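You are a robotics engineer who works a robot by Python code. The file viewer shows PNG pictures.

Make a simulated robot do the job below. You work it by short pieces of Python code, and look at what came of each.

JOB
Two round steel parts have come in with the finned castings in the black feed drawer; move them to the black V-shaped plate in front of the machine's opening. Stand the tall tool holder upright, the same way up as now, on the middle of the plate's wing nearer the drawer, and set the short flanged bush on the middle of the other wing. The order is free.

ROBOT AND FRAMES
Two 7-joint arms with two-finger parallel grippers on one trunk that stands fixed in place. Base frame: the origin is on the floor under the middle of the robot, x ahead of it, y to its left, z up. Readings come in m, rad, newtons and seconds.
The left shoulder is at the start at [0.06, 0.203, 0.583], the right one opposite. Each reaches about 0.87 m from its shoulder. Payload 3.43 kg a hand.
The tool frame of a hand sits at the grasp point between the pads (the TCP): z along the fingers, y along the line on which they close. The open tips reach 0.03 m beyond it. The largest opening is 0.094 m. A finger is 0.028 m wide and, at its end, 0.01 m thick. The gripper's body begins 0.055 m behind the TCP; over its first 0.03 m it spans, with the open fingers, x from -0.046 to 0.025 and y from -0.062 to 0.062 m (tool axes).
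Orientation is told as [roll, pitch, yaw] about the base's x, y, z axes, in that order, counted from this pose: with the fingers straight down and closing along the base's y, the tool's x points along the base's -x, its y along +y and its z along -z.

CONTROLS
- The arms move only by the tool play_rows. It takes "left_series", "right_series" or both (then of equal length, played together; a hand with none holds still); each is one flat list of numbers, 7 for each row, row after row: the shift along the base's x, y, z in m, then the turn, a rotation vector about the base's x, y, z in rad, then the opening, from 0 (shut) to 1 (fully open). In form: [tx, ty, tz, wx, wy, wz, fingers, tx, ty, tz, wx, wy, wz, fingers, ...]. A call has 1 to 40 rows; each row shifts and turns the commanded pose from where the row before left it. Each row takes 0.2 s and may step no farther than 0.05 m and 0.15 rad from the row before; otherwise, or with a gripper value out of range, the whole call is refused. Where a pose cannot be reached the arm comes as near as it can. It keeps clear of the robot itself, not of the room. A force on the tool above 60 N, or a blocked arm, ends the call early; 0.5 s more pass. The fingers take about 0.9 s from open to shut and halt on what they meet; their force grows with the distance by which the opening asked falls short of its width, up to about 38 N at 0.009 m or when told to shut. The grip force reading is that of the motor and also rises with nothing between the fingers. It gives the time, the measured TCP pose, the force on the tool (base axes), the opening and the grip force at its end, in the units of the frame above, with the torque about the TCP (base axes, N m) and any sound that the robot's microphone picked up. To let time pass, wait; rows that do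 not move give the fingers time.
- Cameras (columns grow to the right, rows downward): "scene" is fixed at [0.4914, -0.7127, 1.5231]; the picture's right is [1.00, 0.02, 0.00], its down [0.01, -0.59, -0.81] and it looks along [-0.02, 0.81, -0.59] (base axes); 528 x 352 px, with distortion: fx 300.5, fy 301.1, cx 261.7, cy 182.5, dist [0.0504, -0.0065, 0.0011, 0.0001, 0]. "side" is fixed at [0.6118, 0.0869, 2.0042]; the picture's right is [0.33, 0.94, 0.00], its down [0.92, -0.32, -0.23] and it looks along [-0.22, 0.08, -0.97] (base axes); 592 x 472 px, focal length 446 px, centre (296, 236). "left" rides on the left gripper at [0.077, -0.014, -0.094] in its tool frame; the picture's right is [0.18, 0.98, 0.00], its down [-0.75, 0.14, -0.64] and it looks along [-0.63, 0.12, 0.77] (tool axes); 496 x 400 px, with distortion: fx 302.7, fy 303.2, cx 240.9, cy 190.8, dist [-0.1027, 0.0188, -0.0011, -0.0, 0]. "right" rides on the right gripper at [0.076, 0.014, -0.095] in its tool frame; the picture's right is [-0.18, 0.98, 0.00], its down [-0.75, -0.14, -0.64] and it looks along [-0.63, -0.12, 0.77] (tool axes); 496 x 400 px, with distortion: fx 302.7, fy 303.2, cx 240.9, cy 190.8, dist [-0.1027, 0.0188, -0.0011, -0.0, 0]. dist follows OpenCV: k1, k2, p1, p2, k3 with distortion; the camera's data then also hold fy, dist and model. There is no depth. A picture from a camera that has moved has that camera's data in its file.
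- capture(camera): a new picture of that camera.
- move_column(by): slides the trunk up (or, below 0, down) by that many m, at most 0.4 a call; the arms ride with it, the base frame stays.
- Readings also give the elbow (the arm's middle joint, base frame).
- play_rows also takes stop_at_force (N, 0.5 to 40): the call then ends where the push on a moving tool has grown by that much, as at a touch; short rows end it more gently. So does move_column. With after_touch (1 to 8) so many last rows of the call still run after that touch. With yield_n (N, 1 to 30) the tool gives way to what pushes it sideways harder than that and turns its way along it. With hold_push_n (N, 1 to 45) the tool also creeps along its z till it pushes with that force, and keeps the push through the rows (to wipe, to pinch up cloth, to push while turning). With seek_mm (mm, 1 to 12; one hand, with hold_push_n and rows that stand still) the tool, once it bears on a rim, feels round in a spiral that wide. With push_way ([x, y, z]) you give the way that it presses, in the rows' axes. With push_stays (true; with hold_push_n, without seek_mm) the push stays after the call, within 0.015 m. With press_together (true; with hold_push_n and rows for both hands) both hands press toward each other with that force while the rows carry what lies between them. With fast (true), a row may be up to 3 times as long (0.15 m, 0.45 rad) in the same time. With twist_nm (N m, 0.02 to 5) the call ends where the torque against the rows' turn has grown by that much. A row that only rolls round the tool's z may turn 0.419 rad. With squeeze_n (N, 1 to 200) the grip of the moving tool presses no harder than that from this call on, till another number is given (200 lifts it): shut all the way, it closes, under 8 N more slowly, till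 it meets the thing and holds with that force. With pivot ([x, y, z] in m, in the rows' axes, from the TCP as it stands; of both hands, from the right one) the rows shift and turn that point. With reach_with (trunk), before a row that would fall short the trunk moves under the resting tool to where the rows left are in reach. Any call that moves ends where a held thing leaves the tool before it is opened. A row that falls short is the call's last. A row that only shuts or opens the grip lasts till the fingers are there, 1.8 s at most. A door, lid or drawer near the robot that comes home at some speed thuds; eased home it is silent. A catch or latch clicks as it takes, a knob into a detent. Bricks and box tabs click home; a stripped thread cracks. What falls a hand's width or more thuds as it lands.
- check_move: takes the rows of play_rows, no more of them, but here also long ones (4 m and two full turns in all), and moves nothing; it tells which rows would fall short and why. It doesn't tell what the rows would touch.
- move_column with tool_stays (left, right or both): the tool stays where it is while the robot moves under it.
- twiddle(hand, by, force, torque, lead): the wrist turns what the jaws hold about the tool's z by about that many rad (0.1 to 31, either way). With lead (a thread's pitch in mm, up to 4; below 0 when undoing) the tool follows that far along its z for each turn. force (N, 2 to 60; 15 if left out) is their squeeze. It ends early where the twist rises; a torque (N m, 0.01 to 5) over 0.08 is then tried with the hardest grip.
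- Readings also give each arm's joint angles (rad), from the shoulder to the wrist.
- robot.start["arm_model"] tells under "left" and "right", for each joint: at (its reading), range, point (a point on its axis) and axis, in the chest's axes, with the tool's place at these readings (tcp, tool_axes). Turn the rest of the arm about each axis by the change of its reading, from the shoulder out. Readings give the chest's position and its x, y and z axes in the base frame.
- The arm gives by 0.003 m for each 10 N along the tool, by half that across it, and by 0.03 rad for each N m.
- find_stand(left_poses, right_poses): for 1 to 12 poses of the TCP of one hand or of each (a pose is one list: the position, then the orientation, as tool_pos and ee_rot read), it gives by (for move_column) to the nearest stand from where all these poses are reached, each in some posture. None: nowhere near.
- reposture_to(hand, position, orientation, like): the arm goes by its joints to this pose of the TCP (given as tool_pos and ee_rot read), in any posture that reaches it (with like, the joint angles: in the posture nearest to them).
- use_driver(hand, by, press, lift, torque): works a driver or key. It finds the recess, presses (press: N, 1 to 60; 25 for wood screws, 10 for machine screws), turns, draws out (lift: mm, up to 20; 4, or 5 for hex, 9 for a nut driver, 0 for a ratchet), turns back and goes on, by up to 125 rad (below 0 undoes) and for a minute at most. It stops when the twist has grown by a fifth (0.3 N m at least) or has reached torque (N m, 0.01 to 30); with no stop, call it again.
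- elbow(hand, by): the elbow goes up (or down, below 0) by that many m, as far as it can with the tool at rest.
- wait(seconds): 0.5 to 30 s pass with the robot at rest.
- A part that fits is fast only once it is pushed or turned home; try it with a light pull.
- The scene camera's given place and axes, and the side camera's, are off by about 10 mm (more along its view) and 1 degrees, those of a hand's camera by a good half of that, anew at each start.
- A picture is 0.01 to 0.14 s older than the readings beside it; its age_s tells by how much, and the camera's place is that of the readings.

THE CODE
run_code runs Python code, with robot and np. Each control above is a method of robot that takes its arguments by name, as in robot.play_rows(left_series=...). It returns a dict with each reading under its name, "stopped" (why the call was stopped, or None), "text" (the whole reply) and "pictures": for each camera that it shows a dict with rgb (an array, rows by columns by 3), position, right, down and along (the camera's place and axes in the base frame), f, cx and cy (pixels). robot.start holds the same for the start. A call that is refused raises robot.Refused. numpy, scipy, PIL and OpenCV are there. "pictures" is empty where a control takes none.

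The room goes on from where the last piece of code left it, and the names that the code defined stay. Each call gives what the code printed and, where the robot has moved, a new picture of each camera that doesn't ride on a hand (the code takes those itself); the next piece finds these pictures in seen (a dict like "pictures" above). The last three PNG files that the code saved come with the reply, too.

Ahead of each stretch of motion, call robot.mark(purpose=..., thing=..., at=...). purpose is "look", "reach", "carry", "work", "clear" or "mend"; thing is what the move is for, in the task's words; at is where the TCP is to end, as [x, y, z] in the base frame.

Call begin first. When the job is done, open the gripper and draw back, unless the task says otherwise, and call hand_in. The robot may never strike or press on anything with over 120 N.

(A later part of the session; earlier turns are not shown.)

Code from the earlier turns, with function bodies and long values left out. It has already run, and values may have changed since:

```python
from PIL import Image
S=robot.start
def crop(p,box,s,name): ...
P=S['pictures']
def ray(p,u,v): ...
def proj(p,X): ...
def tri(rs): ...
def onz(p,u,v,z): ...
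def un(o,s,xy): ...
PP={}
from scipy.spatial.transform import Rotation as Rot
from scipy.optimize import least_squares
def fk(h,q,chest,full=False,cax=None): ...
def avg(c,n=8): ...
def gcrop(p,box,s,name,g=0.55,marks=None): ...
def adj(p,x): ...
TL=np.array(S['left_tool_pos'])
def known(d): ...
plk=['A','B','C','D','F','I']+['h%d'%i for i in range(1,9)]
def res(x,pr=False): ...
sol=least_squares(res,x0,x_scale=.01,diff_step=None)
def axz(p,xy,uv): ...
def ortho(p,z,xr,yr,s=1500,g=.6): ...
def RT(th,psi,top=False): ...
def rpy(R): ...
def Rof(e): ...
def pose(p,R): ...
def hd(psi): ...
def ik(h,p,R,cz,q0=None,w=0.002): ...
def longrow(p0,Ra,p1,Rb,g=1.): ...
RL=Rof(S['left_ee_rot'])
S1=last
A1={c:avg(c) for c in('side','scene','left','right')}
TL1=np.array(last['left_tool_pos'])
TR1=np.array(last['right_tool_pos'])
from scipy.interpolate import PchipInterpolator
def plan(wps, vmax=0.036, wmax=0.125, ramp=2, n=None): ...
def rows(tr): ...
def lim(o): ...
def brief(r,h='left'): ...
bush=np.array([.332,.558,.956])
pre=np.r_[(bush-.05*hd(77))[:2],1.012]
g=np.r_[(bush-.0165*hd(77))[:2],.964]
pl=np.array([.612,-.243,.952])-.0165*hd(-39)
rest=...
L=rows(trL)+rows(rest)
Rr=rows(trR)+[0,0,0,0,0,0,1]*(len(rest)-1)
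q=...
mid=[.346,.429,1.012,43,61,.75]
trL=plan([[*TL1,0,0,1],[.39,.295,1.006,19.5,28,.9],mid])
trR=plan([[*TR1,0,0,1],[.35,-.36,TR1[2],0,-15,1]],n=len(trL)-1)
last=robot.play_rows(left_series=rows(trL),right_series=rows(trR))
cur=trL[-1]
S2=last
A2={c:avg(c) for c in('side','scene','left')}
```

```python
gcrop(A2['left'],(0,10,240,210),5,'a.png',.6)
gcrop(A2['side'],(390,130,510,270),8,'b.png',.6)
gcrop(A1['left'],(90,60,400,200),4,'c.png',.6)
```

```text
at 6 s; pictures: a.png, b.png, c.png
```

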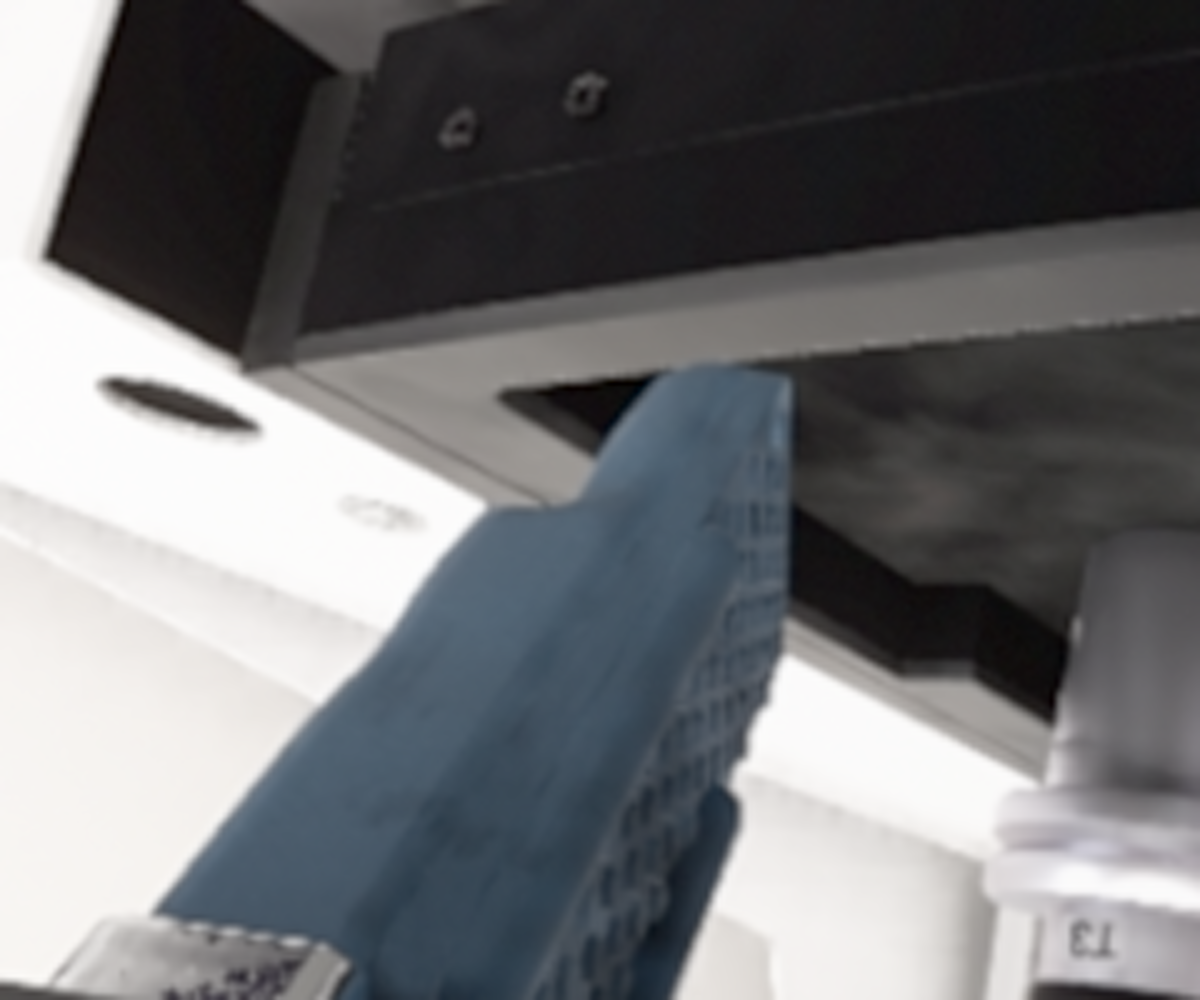

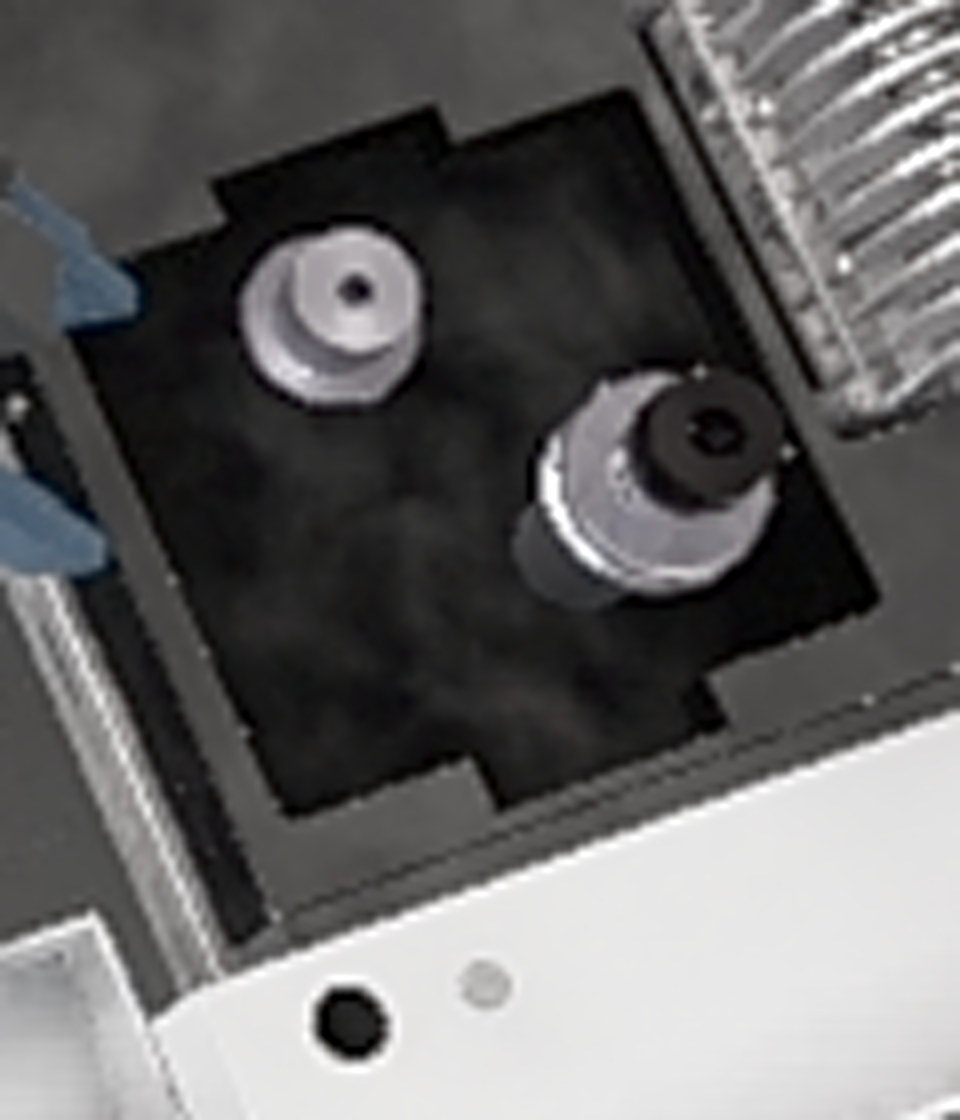

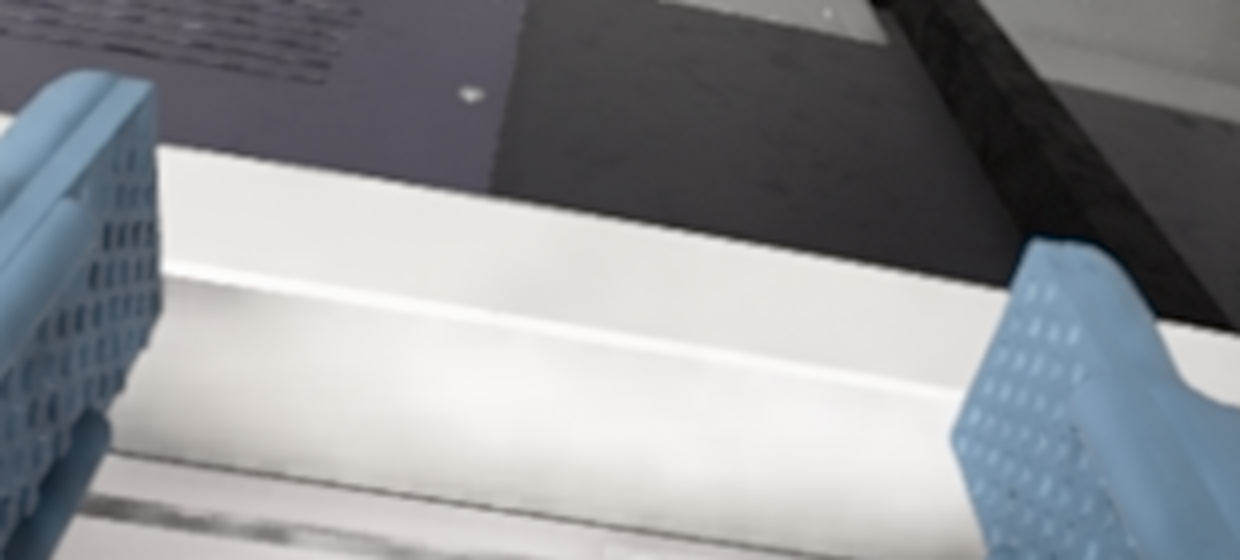

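```python
def adjh(p,x):
    q=dict(p);B=np.stack([p['right'],p['down'],p['along']],1);B2=B@Rot.from_rotvec(x[3:6]).as_matrix()
    q['position']=np.array(p['position'])+B@x[:3];q['right'],q['down'],q['along']=B2.T
    return q
for s_,p_ in((S,P['left']),(S1,A1['left']),(S2,A2['left'])):
    R_=Rof(s_['left_ee_rot']);print(R_.T@(p_['position']-s_['left_tool_pos']),R_.T@p_['right'],R_.T@p_['down'],R_.T@p_['along'])
TC=dict(A2['left']);TC['position']=np.array([.077,-.0143,-.094])
for k in('right','down','along'): TC[k]=np.mean([Rof(s_['left_ee_rot']).T@p_[k] for s_,p_ in((S,P['left']),(S1,A1['left']),(S2,A2['left']))],0)
OBS={}
def ob(k,c,p,uv,s=.5): OBS.setdefault(k,[]).append((c,p,np.array(uv),s))
PP['blackhole']=(un((390,130),8,(351,1023)),un((190,65),10,(948,617)))
PP['greyhole']=(un((390,130),8,(486,983)),un((190,65),10,(954,573)))
PP['pock6']=(un((390,130),8,(284,821)),un((190,65),10,(803,604)))
PP['pock7']=(un((380,110),6,(100,336)),un((190,65),10,(385,601)))
PP['bushfl']=(un((390,130),8,(332,316)),un((190,65),10,(473,558)))
for k,(a,b) in PP.items(): ob(k,'side',P['side'],a);ob(k,'scene',P['scene'],b,.6)
L2=A2['left']
for k,xy in{'blackhole':(180,406),'greyhole':(383,514),'pock6':(490,393),'pock5':(897,677)}.items(): ob(k,'left',L2,un((0,10),5,xy),1)
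for k,xy in{'pock7':(1000,68),'pock4':(1104,323),'pock3':(1052,494),'bushfl':(739,272),'holdtop':(217,884)}.items(): ob(k,'left',L2,un((180,50),5,xy),1)
def wr(s_,h):
    T,Rt,pts,axs=fk(h,s_[h+'_joint angles'],np.array(s_['chest position']),True,s_['chest axes'])
    return np.array(s_[h+'_tool_pos'])-.205*Rof(s_[h+'_ee_rot'])[:,2],axs[5]
def tp(s_,v,h='left'): return np.array(s_[h+'_tool_pos'])+Rof(s_[h+'_ee_rot'])@np.array(v)
w1l,w1r,w2l=wr(S1,'left'),wr(S1,'right'),wr(S2,'left')
def known2(d,hw,tz):
    return known(d)+[('scene',w1l[0]-d*w1l[1],un((190,75),6,(353,163)),.7),('scene',w1r[0]-d*w1r[1],un((190,75),6,(331,624)),.7),('scene',w2l[0]-d*w2l[1],un((190,65),10,(231,330)),.7),
     ('side',w2l[0]+d*w2l[1],un((310,115),10,(468,188)),1),('side',tp(S2,[0,.04,tz]),un((310,115),10,(958,525)),1.2),('side',tp(S2,[0,-.04,tz]),un((310,115),10,(912,845)),1.2)]
def tips(hw,tz):
    return [([hw,-.047,tz],un((90,60),4,(154,80))),([-hw,-.047,tz],un((90,60),4,(163,311))),([hw,.047,tz],un((90,60),4,(1032,237))),([-hw,.047,tz],un((90,60),4,(950,441))),
     ([hw,-.0351,tz],un((0,10),5,(793,374))),([hw,.0351,tz],un((180,50),5,(719,328))),([-hw,.0351,tz],un((180,50),5,(620,572)))]
def cam(c,p,x): return adjh(p,x[12:18]) if c=='left' else adj(p,x[:6] if c=='side' else x[6:12])
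def res2(x,pr=False):
    r=list(x[:3]/.01)+list(x[3:6]/.012)+list(x[6:9]/.01)+list(x[9:12]/.012)+list(x[12:15]/.004)+list(x[15:18]/.008)+[(x[18]-.036)/.004,(x[19]-.013)/.002,(x[20]-.03)/.001]
    for c,X,uv,s in known2(*x[18:21]):
        e=proj(cam(c,P[c],x),X)[0]-uv;r+=list(e/s)
        if pr:print(c,e)
    for X,uv in tips(*x[19:21]):
        e=proj(cam('left',TC,x),np.array(X))[0]-uv;r+=list(e/1.)
        if pr:print('tip',e)
    Z={}
    for k,os in OBS.items():
        cs=[cam(c,p,x) for c,p,uv,s in os]
        rs=[ray(cc,*o[2]) for cc,o in zip(cs,os)];X,_=tri(rs)
        A=np.zeros((3,3));b=np.zeros(3)
        for (o_,d),cc,o in zip(rs,cs,os):
            M=(np.eye(3)-np.outer(d,d))*(cc['f']/o[3]/np.linalg.norm(X-o_))**2;A+=M;b+=M@o_
        X=np.linalg.solve(A,b);Z[k]=X
        es=[(proj(cc,X)[0]-o[2])/o[3] for cc,o in zip(cs,os)];r+=list(np.ravel(es))
        if pr:print(k,X,np.round(np.ravel(es),1))
    zs=np.array([Z[k][2] for k in plk[:6]]);r+=list((zs-zs.mean())/.002)
    zs=np.array([Z[k][2] for k in Z if k.startswith('pock')]);r+=list((zs-zs.mean())/.001)
    return np.array(r)
x0=np.r_[sol.x[:12],np.zeros(6),.036,.013,.03]
so2=least_squares(res2,x0,x_scale=.01);XB=so2.x;print(XB);_=res2(XB,True)
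```

```text
[ 0.0762 -0.0155 -0.0957] [0.1837 0.983  0.001 ] [-0.7525  0.1413 -0.6432] [-0.6324  0.1173  0.7658]
[ 0.0762 -0.0148 -0.0944] [0.1837 0.9829 0.0012] [-0.7545  0.1418 -0.6407] [-0.6299  0.1168  0.7679]
[ 0.0776 -0.0144 -0.0943] [0.1823 0.9832 0.0004] [-0.7544  0.1401 -0.6413] [-0.6305  0.1167  0.7673]
[-0.011  -0.      0.0037 -0.0011 -0.0134 -0.0114 -0.0105 -0.0118 -0.0045
 -0.0009  0.0016  0.0094  0.0023  0.0078  0.0114 -0.0063 -0.0025 -0.0045
  0.0361  0.0136  0.0295]
side [-0.6754 -0.9214]
side [0.0904 0.5675]
side [-0.0734  0.6299]
side [1.5763 0.7358]
scene [0.1819 0.2332]
scene [0.3844 0.1666]
scene [0.1836 0.8703]
scene [0.3452 0.404 ]
scene [ 0.1226 -0.1311]
scene [-0.1781 -0.4173]
scene [-0.0306  0.2114]
side [-0.2661 -0.7712]
side [-2.5778  1.1299]
side [-1.6854  0.4938]
tip [0.785 0.378]
tip [0.6949 0.1239]
tip [0.6171 0.6023]
tip [-0.7925 -1.065 ]
tip [-0.1344  0.2692]
tip [-0.6466 -0.8336]
tip [-0.2849  0.9485]
A [0.5946 0.1716 0.9124] [ 0.1  0.3 -0.4 -0. ]
B [0.7482 0.0419 0.9116] [ 0.   0.2 -0.2  0. ]
C [ 0.7485 -0.2665  0.912 ] [-0.   0.2 -0.1  0. ]
D [ 0.6635 -0.3818  0.9117] [-0.  -0.7  0.8  0.2]
F [ 0.4703 -0.2725  0.9131] [ 0.1  0.7 -0.6 -0.1]
I [ 0.47   -0.0251  0.9135] [-0.  -0.1  0.2  0. ]
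h1 [0.5493 0.0956 0.9184] [ 0.   0.1 -0.1 -0. ]
h2 [ 0.5358 -0.0293  0.918 ] [ 0.   0.2 -0.1 -0. ]
h3 [ 0.5722 -0.06    0.9166] [-0.  -0.   0.2  0. ]
h4 [ 0.5907 -0.0986  0.9149] [-0.  -0.1  0.3  0. ]
h5 [ 0.55   -0.1662  0.917 ] [-0.   0.   0.1  0. ]
h6 [ 0.5405 -0.2919  0.9182] [-0.   0.   0.1  0. ]
h7 [ 0.5772 -0.3218  0.9187] [-0.   0.2 -0.   0. ]
h8 [ 0.5966 -0.3649  0.9155] [-0.   0.4 -0.3 -0. ]
bushtop [0.3315 0.5552 0.9588] [ 0.  -0.1  0.2  0.1]
holdtop [0.4266 0.6004 1.0352] [0.1 0.5 0.2 0.7 0.4 0.3]
pock1 [0.2959 0.67   0.9496] [ 0.1 -0.1  0.2  0. ]
pock2 [0.4788 0.6708 0.95  ] [ 0.2  0.3 -0.5 -0.1]
blackhole [0.5431 0.4644 0.9498] [ 0.7 -0.6  0.   0.6 -0.7 -0.3]
greyhole [0.5461 0.5068 0.9508] [ 0.5 -0.3 -0.3  0.5 -0.4 -0.1]
pock3 [0.2809 0.608  0.9502] [ 0.1 -0.   0.3  0.3  0.   0.1]
pock4 [0.2812 0.5295 0.9516] [ 0.  -0.2 -0.2  0.9 -0.2  0.2]
pock5 [0.4984 0.6085 0.9507] [-0.3  0.6  0.3 -0.1  0.5  0.2]
pock6 [0.479  0.4705 0.9508] [ 1.  -0.8 -0.7  1.1 -0.8 -0.3]
pock7 [0.2968 0.4696 0.9511] [ 0.1  0.  -1.2  0.8 -0.3  0.1]
bushfl [0.331  0.5562 0.9317] [-0.1  0.6  0.8  0.9  0.5  0.4]
at 6 s; pictures: none, as the robot has not moved
```

```python
def circ(xy,z,r,n=40):
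    a=np.linspace(0,2*np.pi,n,endpoint=False);return np.stack([xy[0]+r*np.cos(a),xy[1]+r*np.sin(a),np.full(n,z)],1)
cl=cam('left',L2,XB)
bxy=np.array([.3311,.556]);hxy=np.array([.4266,.6004])
def nearz(c,xy,r,uv):
    d=xy-c['position'][:2];d/=np.linalg.norm(d);return axz(c,xy-r*d,uv)[0]
def wid(c,xy,a,b):
    return np.linalg.norm((axz(c,xy,a)[0]-axz(c,xy,b)[0])[:2]),(axz(c,xy,a)[0]+axz(c,xy,b)[0])/2
U=lambda *a:un((180,50),5,a)
print('bush fl',wid(cl,bxy,U(556,272),U(922,272)),'top',wid(cl,bxy,U(591,415),U(861,415)),'floor',nearz(cl,bxy,.029,U(745,170)))
print('nut',wid(cl,hxy,U(124,871),U(311,897)),wid(cl,hxy,U(133,785),U(321,808)),'flange',wid(cl,hxy,U(85,690),U(392,725)),wid(cl,hxy,U(98,605),U(400,645)),'low',wid(cl,hxy,U(188,358),U(381,375)),wid(cl,hxy,U(146,585),U(358,605)),'floor',nearz(cl,hxy,.021,U(288,331)))
M=np.vstack([circ(bxy,.927,.029),circ(bxy,.932,.029),circ(bxy,.957,.02),circ(hxy,.927,.021),circ(hxy,.984,.0315),circ(hxy,1.0,.0315),circ(hxy,1.035,.019)])
gcrop(L2,(180,50,420,250),5,'a.png',.6,proj(cl,M))
sd=cam('side',A2['side'],XB);sc=cam('scene',A2['scene'],XB)
print('knob',tri([ray(sd,*un((310,115),10,(822,655))),ray(sc,*un((190,65),10,(432,686)))]))
print('front edge',onz(cl,*un((0,10),5,(300,335)),.951),onz(cl,*un((0,10),5,(1190,212)),.951),onz(cl,495,32,.951))
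print('camera body',Rof(S2['left_ee_rot']).T@(tri([ray(sd,*un((310,115),10,(258,582))),ray(sc,*un((190,65),10,(283,585)))])[0]-S2['left_tool_pos']))
print('camera body',RL.T@(tri([ray(sd,*un((275,200),11,(222,175))),ray(sc,*un((215,110),6,(88,277)))])[0]-TL))
print('post top',tri([ray(sd,*un((80,230),3,(543,198))),ray(sc,*un((240,150),5,(164,141)))]))
gcrop(A2['scene'],(150,100,330,190),6,'b.png',.6)
```

```text
bush fl (np.float64(0.05509334791546277), array([0.3315, 0.5525, 0.9329])) top (np.float64(0.04017229534308943), array([0.3317, 0.5541, 0.9555])) floor [0.3278 0.5272 0.9296]
nut (np.float64(0.036856767824382616), array([0.4264, 0.5992, 1.0349])) (np.float64(0.03719119499326963), array([0.4267, 0.5991, 1.0177])) flange (np.float64(0.060723831579699544), array([0.4259, 0.5973, 1.0002])) (np.float64(0.06031149217121547), array([0.426 , 0.5973, 0.9836])) low (np.float64(0.03956249917900169), array([0.4267, 0.5989, 0.9292])) (np.float64(0.04243832890735018), array([0.4269, 0.5986, 0.9772])) floor [0.4186 0.5809 0.9291]
knob (array([0.3203, 0.4544, 0.9208]), [np.float64(0.00035091839895107734), np.float64(0.00035091839895102145)])
front edge [0.4927 0.4502 0.951 ] [0.3619 0.4507 0.951 ] [0.2552 0.4509 0.951 ]
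camera body [ 0.0857 -0.0151 -0.1152]
camera body [ 0.0872 -0.0195 -0.1147]
post top (array([0.491 , 0.0439, 0.9768]), [np.float64(0.00016761931794235884), np.float64(0.00016761931794235984)])
at 6 s; pictures: a.png, b.png
```

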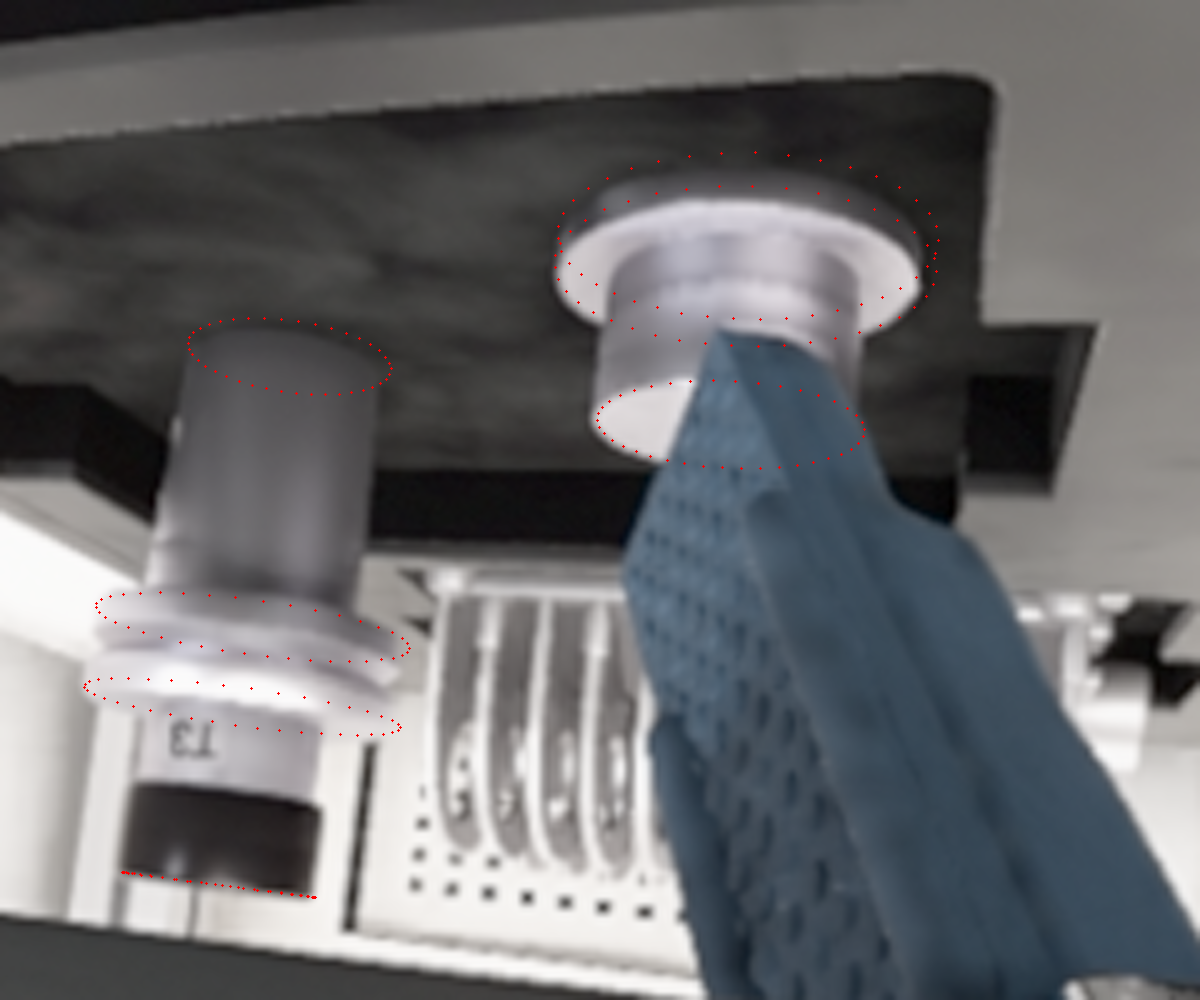

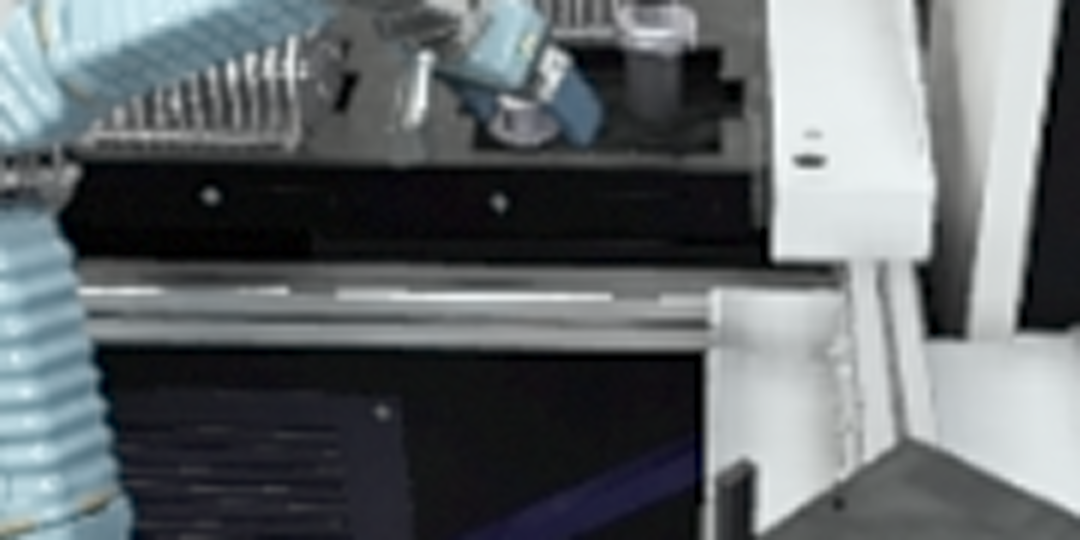

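```python
tc=cam('left',TC,XB)
def onx(uv,x=.0136):
    o,d=ray(tc,*uv);return o+d*(x-o[0])/d[0]
for a in[(793,374),(680,372),(620,420),(580,500),(490,510),(370,660),(310,720),(160,912)]: X=onx(un((0,10),5,a));print('thick %.4f z %.4f'%(-X[1]-.0351,X[2]))
for a in[(719,328),(800,345),(850,400),(893,500),(968,540),(1060,715),(1199,950)]: X=onx(un((180,50),5,a));print('thick %.4f z %.4f'%(X[1]-.0351,X[2]))
```

```text
thick 0.0000 z 0.0298
thick 0.0083 z 0.0266
thick 0.0099 z 0.0163
thick 0.0086 z 0.0033
thick 0.0135 z 0.0001
thick 0.0134 z -0.0188
thick 0.0139 z -0.0250
thick 0.0138 z -0.0407
thick 0.0001 z 0.0288
thick 0.0076 z 0.0286
thick 0.0096 z 0.0196
thick 0.0085 z 0.0041
thick 0.0133 z 0.0002
thick 0.0127 z -0.0195
thick 0.0134 z -0.0387
at 6 s; pictures: none, as the robot has not moved
```

```python
def go(wps,mark=None,vmax=.036,wmax=.125,ramp=2,**kw):
    global cur,last
    tr=plan([cur]+wps,vmax,wmax,ramp);o=rows(tr);print(lim(o))
    c=robot.check_move(left_series=o)['text']
    if 'every row' not in c: print(c);raise Exception('unreachable')
    if mark: robot.mark(purpose=mark[0],thing=mark[1],at=[float(v) for v in (mark[2] if len(mark)>2 else tr[-1][:3])])
    last=robot.play_rows(left_series=o,**kw);cur=tr[-1];brief(last);print('cmd',cur)
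gb=np.r_[bxy-.013*hd(82)[:2],.9648]
go([[*(gb-.02*hd(82)+[0,0,.028]),55,82,.6]],('reach','short flanged bush',gb),vmax=.025,wmax=.1)
S3=last;A3={c:avg(c) for c in('side','left')}
M=np.vstack([circ(bxy,.929,.0277),circ(bxy,.933,.0277),circ(bxy,.956,.02),circ(hxy,.929,.02),circ(hxy,.984,.031),circ(hxy,1.0,.031),circ(hxy,1.035,.019)])
gcrop(A3['left'],(0,0,400,250),3,'a.png',.7,proj(cam('left',A3['left'],XB),M))
gcrop(A3['side'],(350,115,500,225),7,'b.png',.6,proj(sd,[tp(S3,[a,b,.03]) for a in(-.014,.014) for b in(-.028,.028)]))
```

```text
(7, np.float64(0.019641879620130406), np.float64(0.08442311202016388))
stopped: None
time_s: 7.5
left_tool_pos: [0.3239, 0.5231, 0.9936]
left_ee_rot: [-0.004, -0.957, 1.433]
left_wrist_force: [-0.5, 0.3, 0.3]
left_torque: [0.02, 0.02, 0.01]
left_width: 0.0559
left_finger_force: 0.1
left_joint angles: [-0.091, -0.286, -0.065, 1.632, -1.309, 1.538, 1.281]
left_elbow: [-0.0035, 0.3274, 1.0123]
left joints allow a turn about the tool's z of: [4.189, -1.745]
chest position: [0.0003, 0.0007, 0.6935]
cmd [ 0.3265  0.5233  0.9928 55.     82.      0.6   ]
at 8 s; pictures: scene, side, a.png, b.png
```

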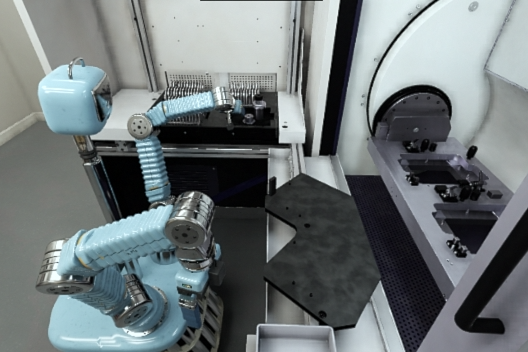

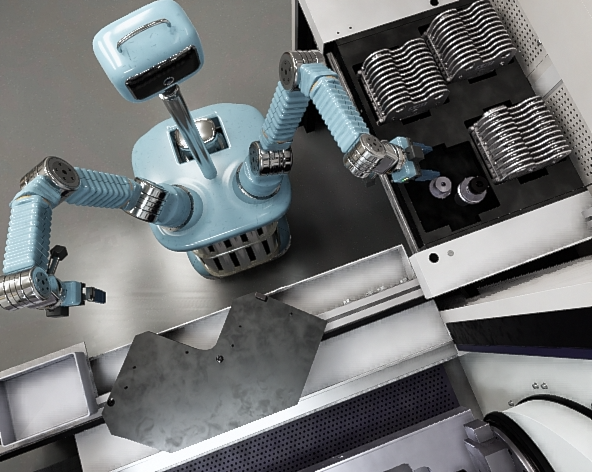

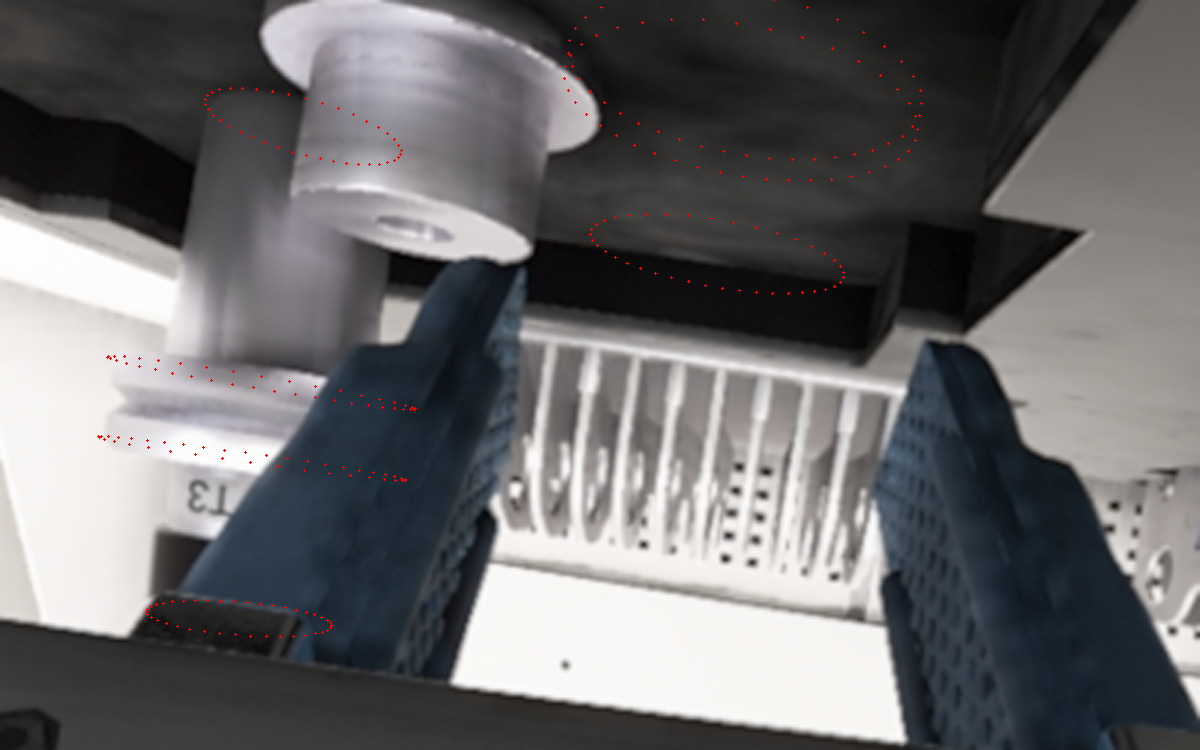

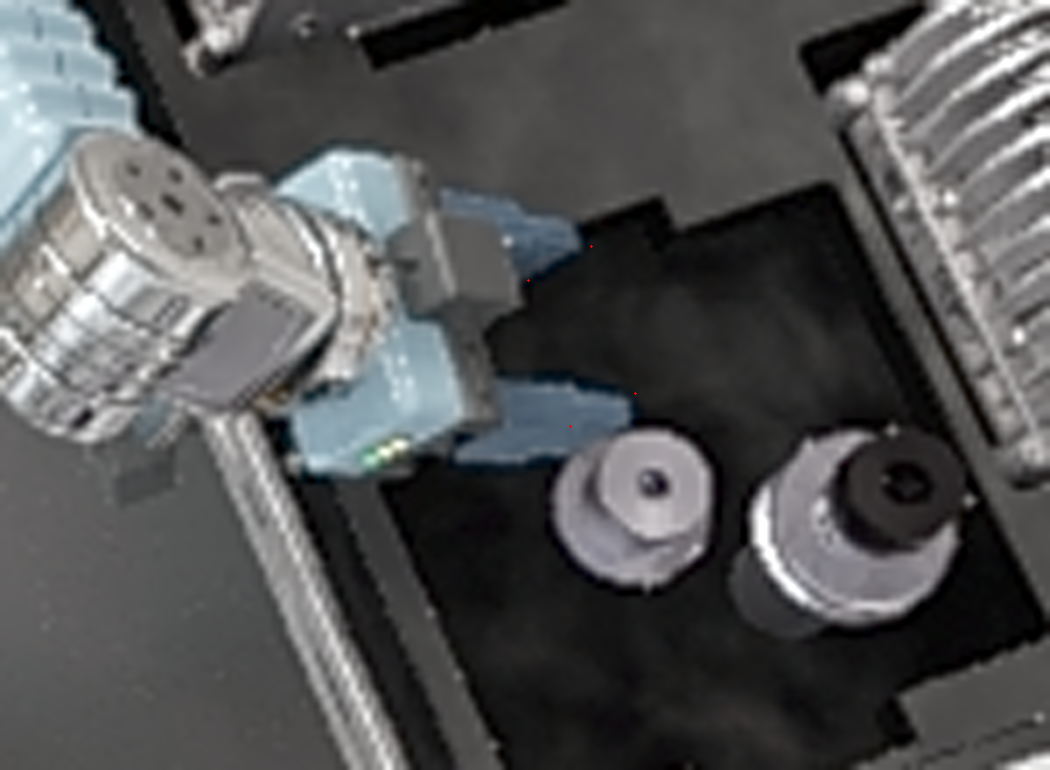

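```python
L3=A3['left']
ob('bushtop2','side',P['side'],un((350,115),7,(654,483)));ob('bushtop2','left',L3,un((0,0),3,(415,229)),1)
for k,xy in{'pock4':(1090,232),'pock3':(962,337)}.items(): ob(k,'left',L3,un((0,0),3,xy),1.2)
cl=cam('left',L3,XB)
print(tri([ray(sd,*un((350,115),7,(654,483))),ray(cl,*un((0,0),3,(415,229)))]),onz(sd,*un((350,115),7,(654,483)),.9575),onz(sd,*un((350,115),7,(633,508)),.9325))
B3={c:avg(c) for c in('side','left','scene')}
print(np.abs(B3['left']['rgbf']-L3['rgbf']).mean(),np.abs(B3['left']['rgbf']-L3['rgbf']).max())
print(Rof(S3['left_ee_rot']).T@(L3['position']-S3['left_tool_pos']))
gcrop(B3['left'],(0,0,240,220),5,'a.png',.7)
gcrop(B3['scene'],(190,65,300,145),10,'b.png',.6)
d=np.abs(B3['side']['rgbf']-A2['side']['rgbf']).max(2);Image.fromarray(np.clip(d*4,0,255).astype(np.uint8)).resize((1184,944)).save('c.png')
```

```text
(array([0.3815, 0.5582, 0.9573]), [np.float64(0.0003765128066079302), np.float64(0.0003765128066079474)]) [0.3818 0.5579 0.9575] [0.3828 0.5581 0.9325]
2.2918710097446238 8.25
[ 0.0769 -0.0152 -0.0942]
at 8 s; pictures: a.png, b.png, c.png
```

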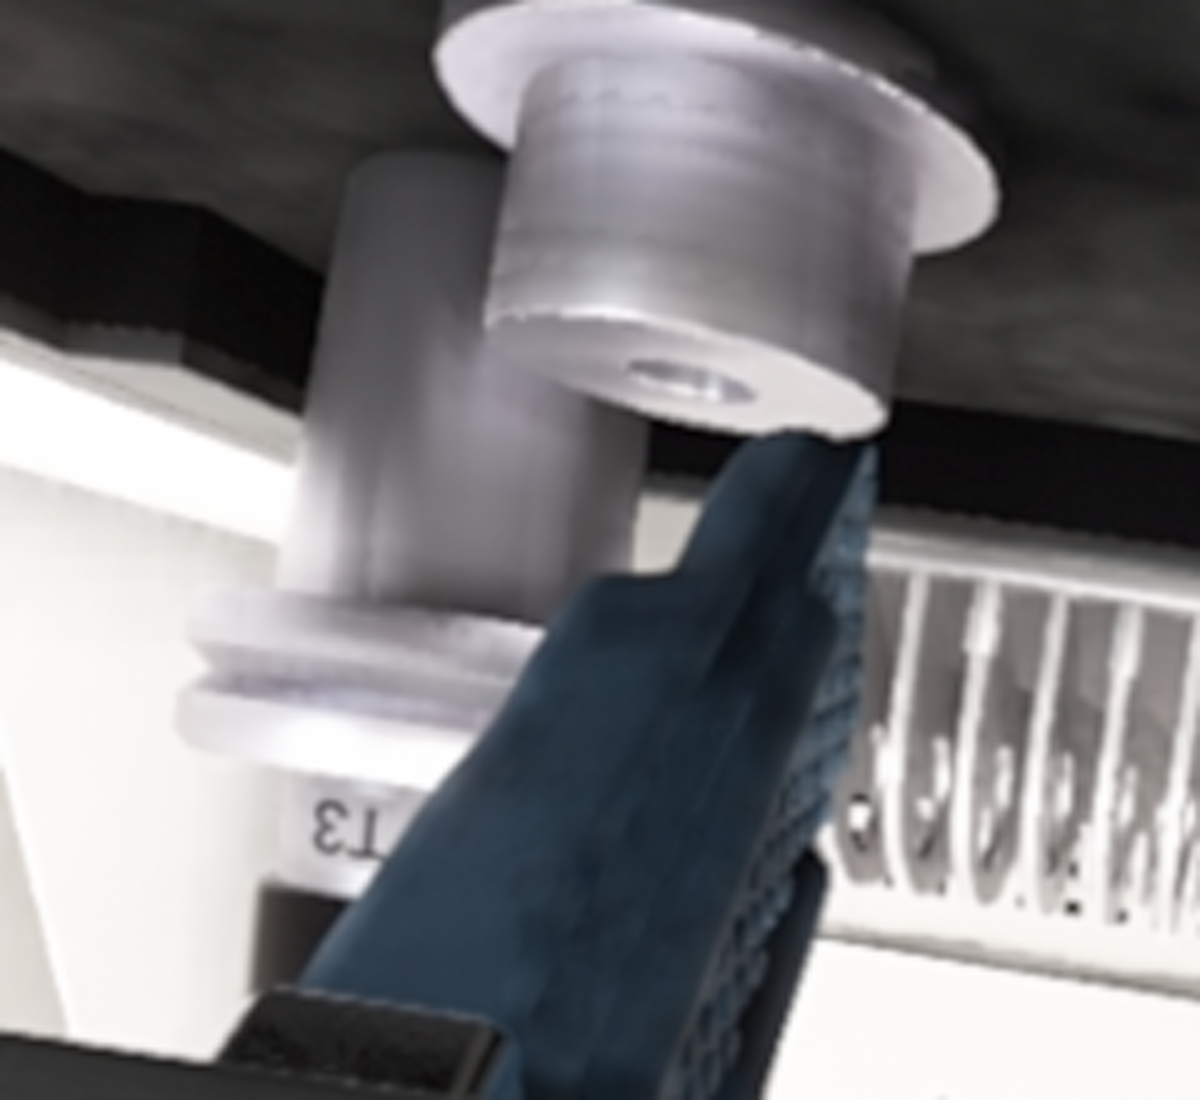

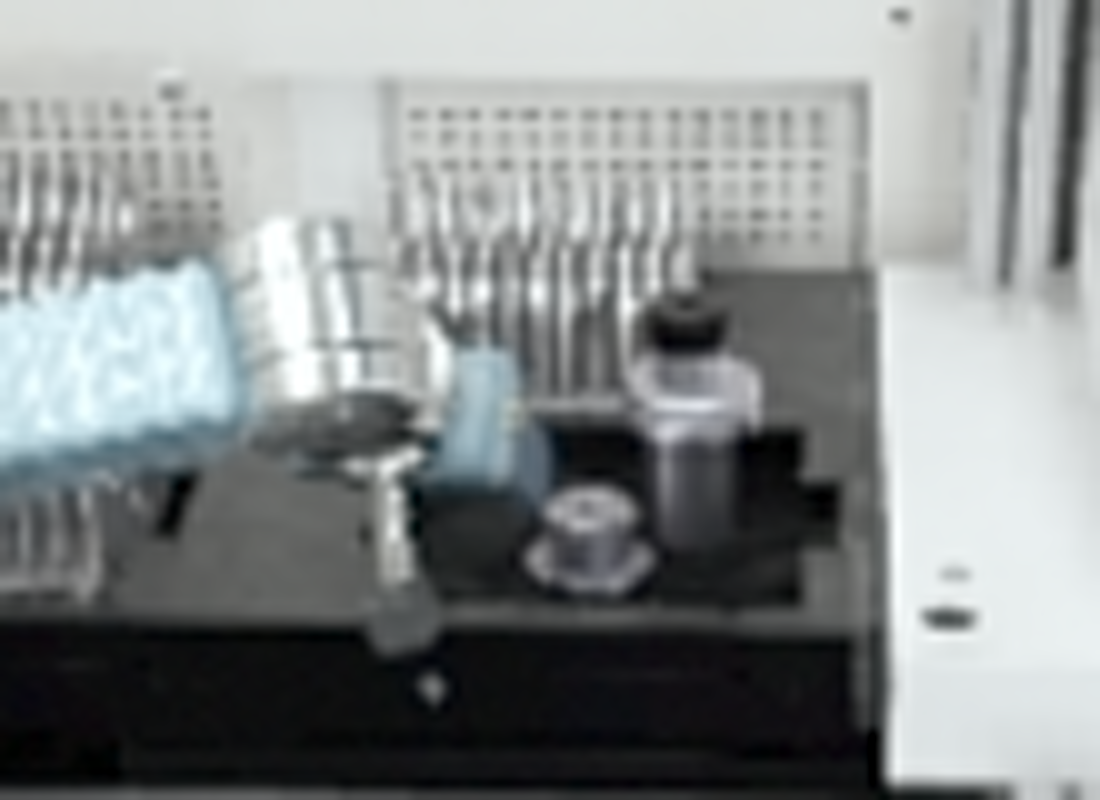

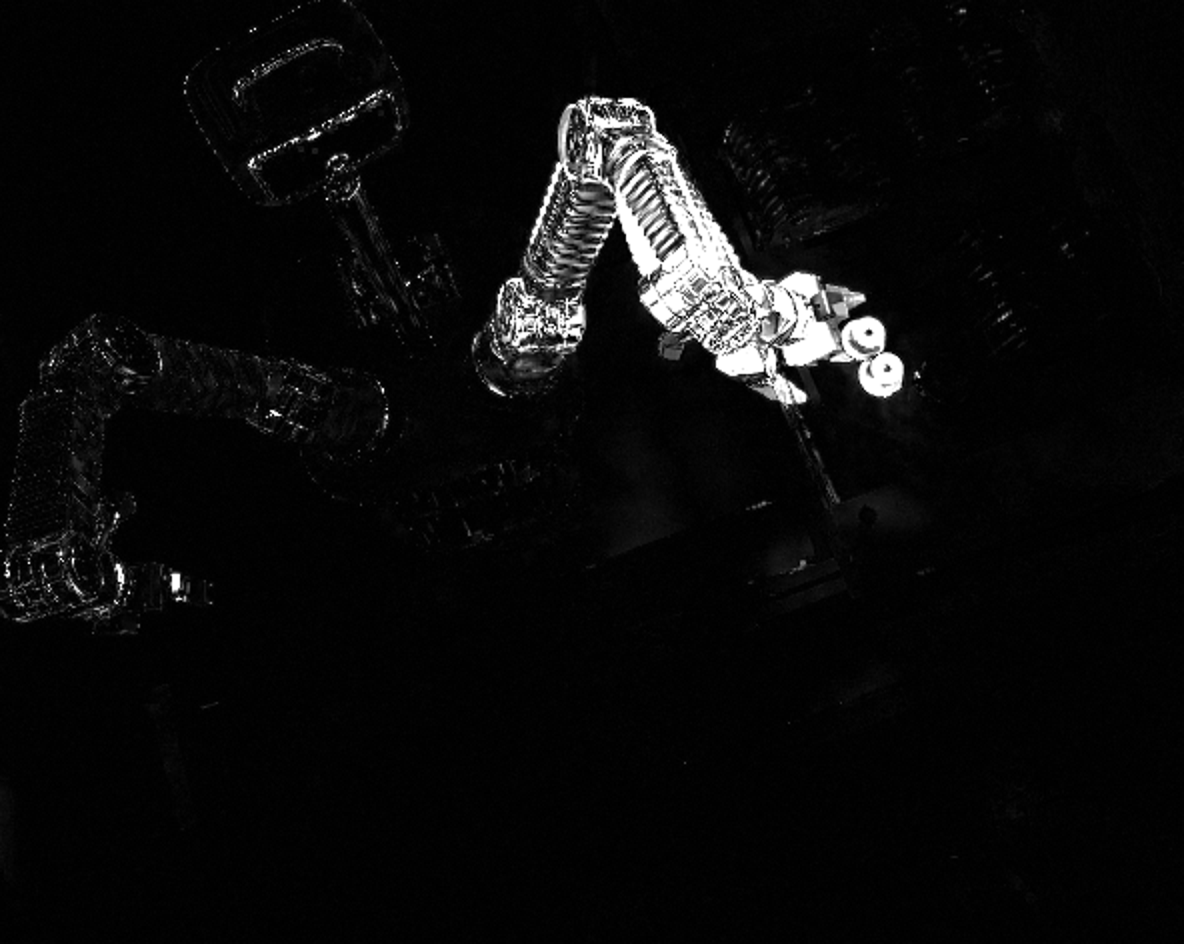

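```python
bxy=np.array([.3818,.558]);off=np.array([.0012,0,-.0004])
gb=np.r_[bxy-.013*hd(72)[:2],.9655]+off
go([[*(gb-.027*hd(72)+[0,0,.027]),55,72,.6]],('reach','short flanged bush',gb),vmax=.018,wmax=.08)
S4=last;A4={c:avg(c) for c in('side','left')}
M=np.vstack([circ(bxy,.929,.0277),circ(bxy,.933,.0277),circ(bxy,.957,.02),circ(hxy,.929,.02),circ(hxy,.984,.031),circ(hxy,1.0,.031),circ(hxy,1.035,.019)])
gcrop(A4['left'],(0,0,400,250),3,'a.png',.7,proj(cam('left',A4['left'],XB),M))
gcrop(A4['side'],(350,115,500,225),7,'b.png',.6,proj(sd,[tp(S4,[a,b,.03]) for a in(-.014,.014) for b in(-.028,.028)]+[[*bxy,.957]]))
def ctcp(s_,p_): return p_['position']-Rof(s_['left_ee_rot'])@TC['position']
print(ctcp(S4,A4['left']))
```

```text
(5, np.float64(0.014755183096489117), np.float64(0.05817764173314404))
stopped: None
time_s: 9.0
left_tool_pos: [0.3685, 0.5209, 0.9947]
left_ee_rot: [0.007, -0.958, 1.253]
left_wrist_force: [0.3, -0.2, 0.6]
left_torque: [-0.02, -0.02, 0.02]
left_width: 0.0559
left_finger_force: 0.0
left_joint angles: [-0.113, -0.237, -0.096, 1.588, -1.265, 1.396, 1.176]
left_elbow: [0.0148, 0.3289, 1.0133]
left joints allow a turn about the tool's z of: [4.189, -1.745]
chest position: [0.0004, 0.0007, 0.6936]
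cmd [ 0.3706  0.52    0.9921 55.     72.      0.6   ]
[0.3699 0.5193 0.9933]
at 9 s; pictures: scene, side, a.png, b.png
```

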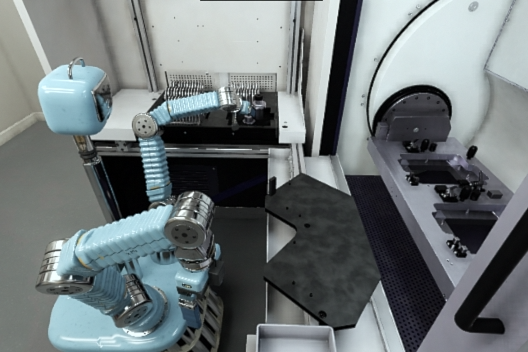

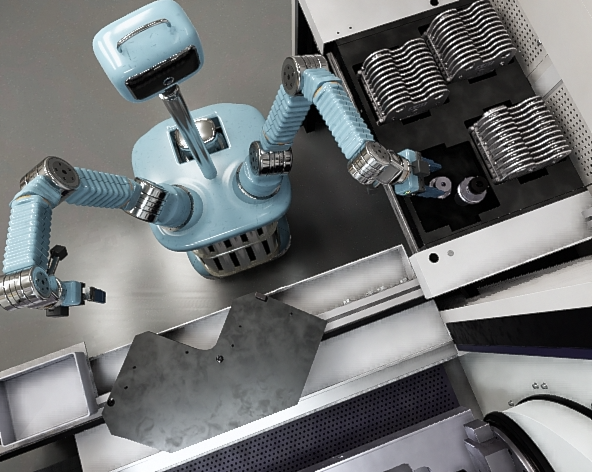

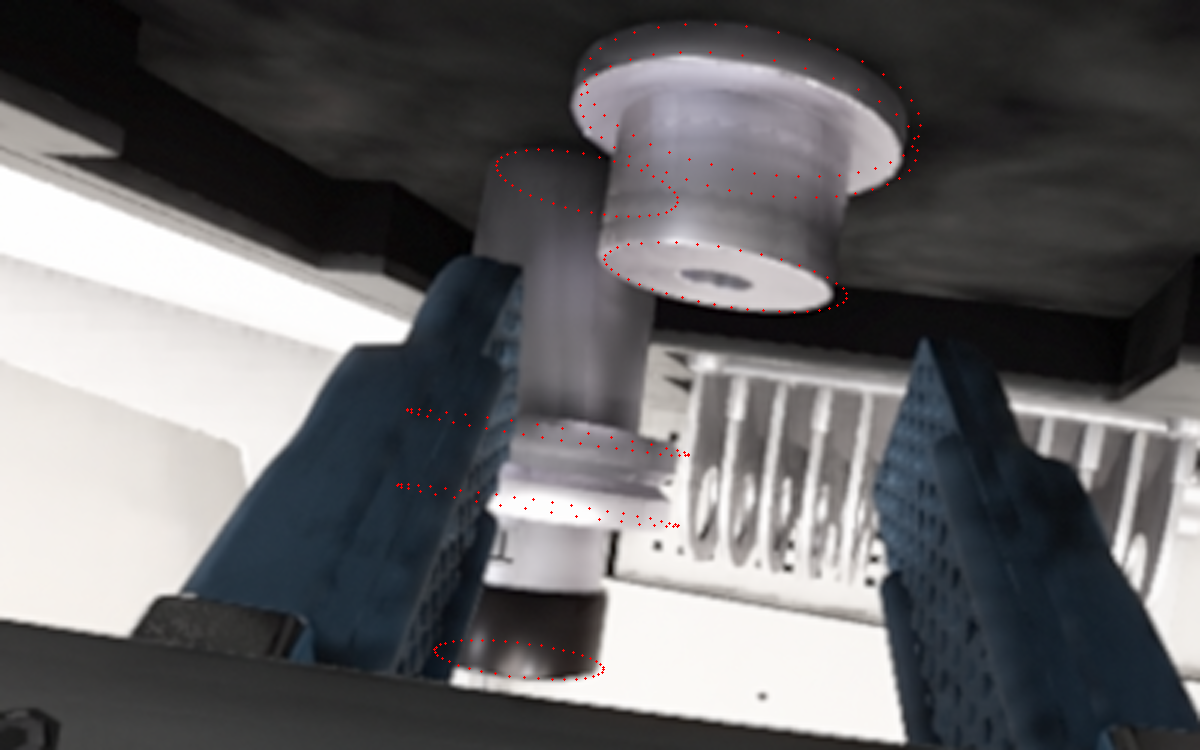

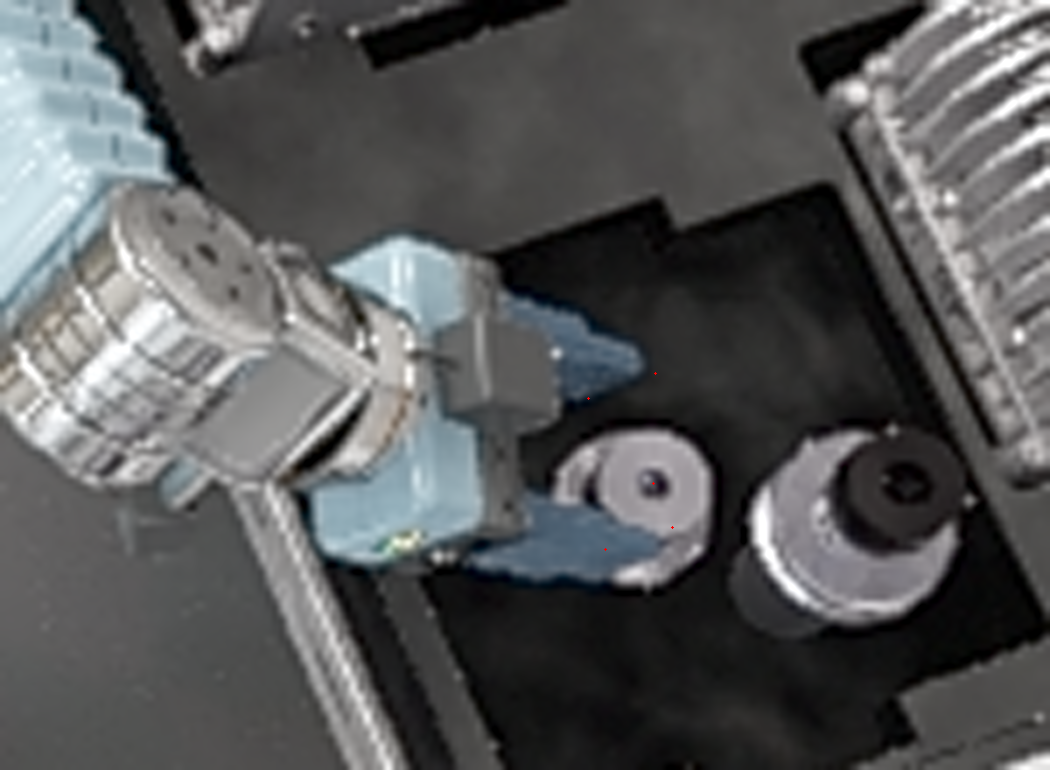

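```python
gb=gb+.001*hd(72)+.001*hd(-18);gb[2]=.9643
go([[*gb,55,72,.6]],('reach','short flanged bush'),vmax=.008,ramp=1,stop_at_force=6)
S5=last;A5={c:avg(c,4) for c in('side','left')}
gcrop(A5['left'],(60,30,400,250),3,'a.png',.7,proj(cam('left',A5['left'],XB),M))
gcrop(A5['side'],(350,115,500,225),7,'b.png',.6)
print(ctcp(S5,A5['left']))
```

```text
(6, np.float64(0.007893896376315119), np.float64(0.0))
stopped: None
time_s: 11.1
left_tool_pos: [0.3779, 0.5463, 0.9656]
left_ee_rot: [0.008, -0.957, 1.254]
left_wrist_force: [-0.3, 0.4, 0.8]
left_torque: [0.03, 0.01, 0.01]
left_width: 0.0559
left_finger_force: 0.0
left_joint angles: [-0.079, -0.222, -0.171, 1.627, -1.264, 1.279, 1.196]
left_elbow: [0.021, 0.3281, 1.0163]
left joints allow a turn about the tool's z of: [4.189, -1.745]
chest position: [0.0004, 0.0007, 0.6935]
cmd [ 0.3802  0.5463  0.9643 55.     72.      0.6   ]
[0.3778 0.5477 0.9661]
at 11 s; pictures: scene, side, a.png, b.png
```

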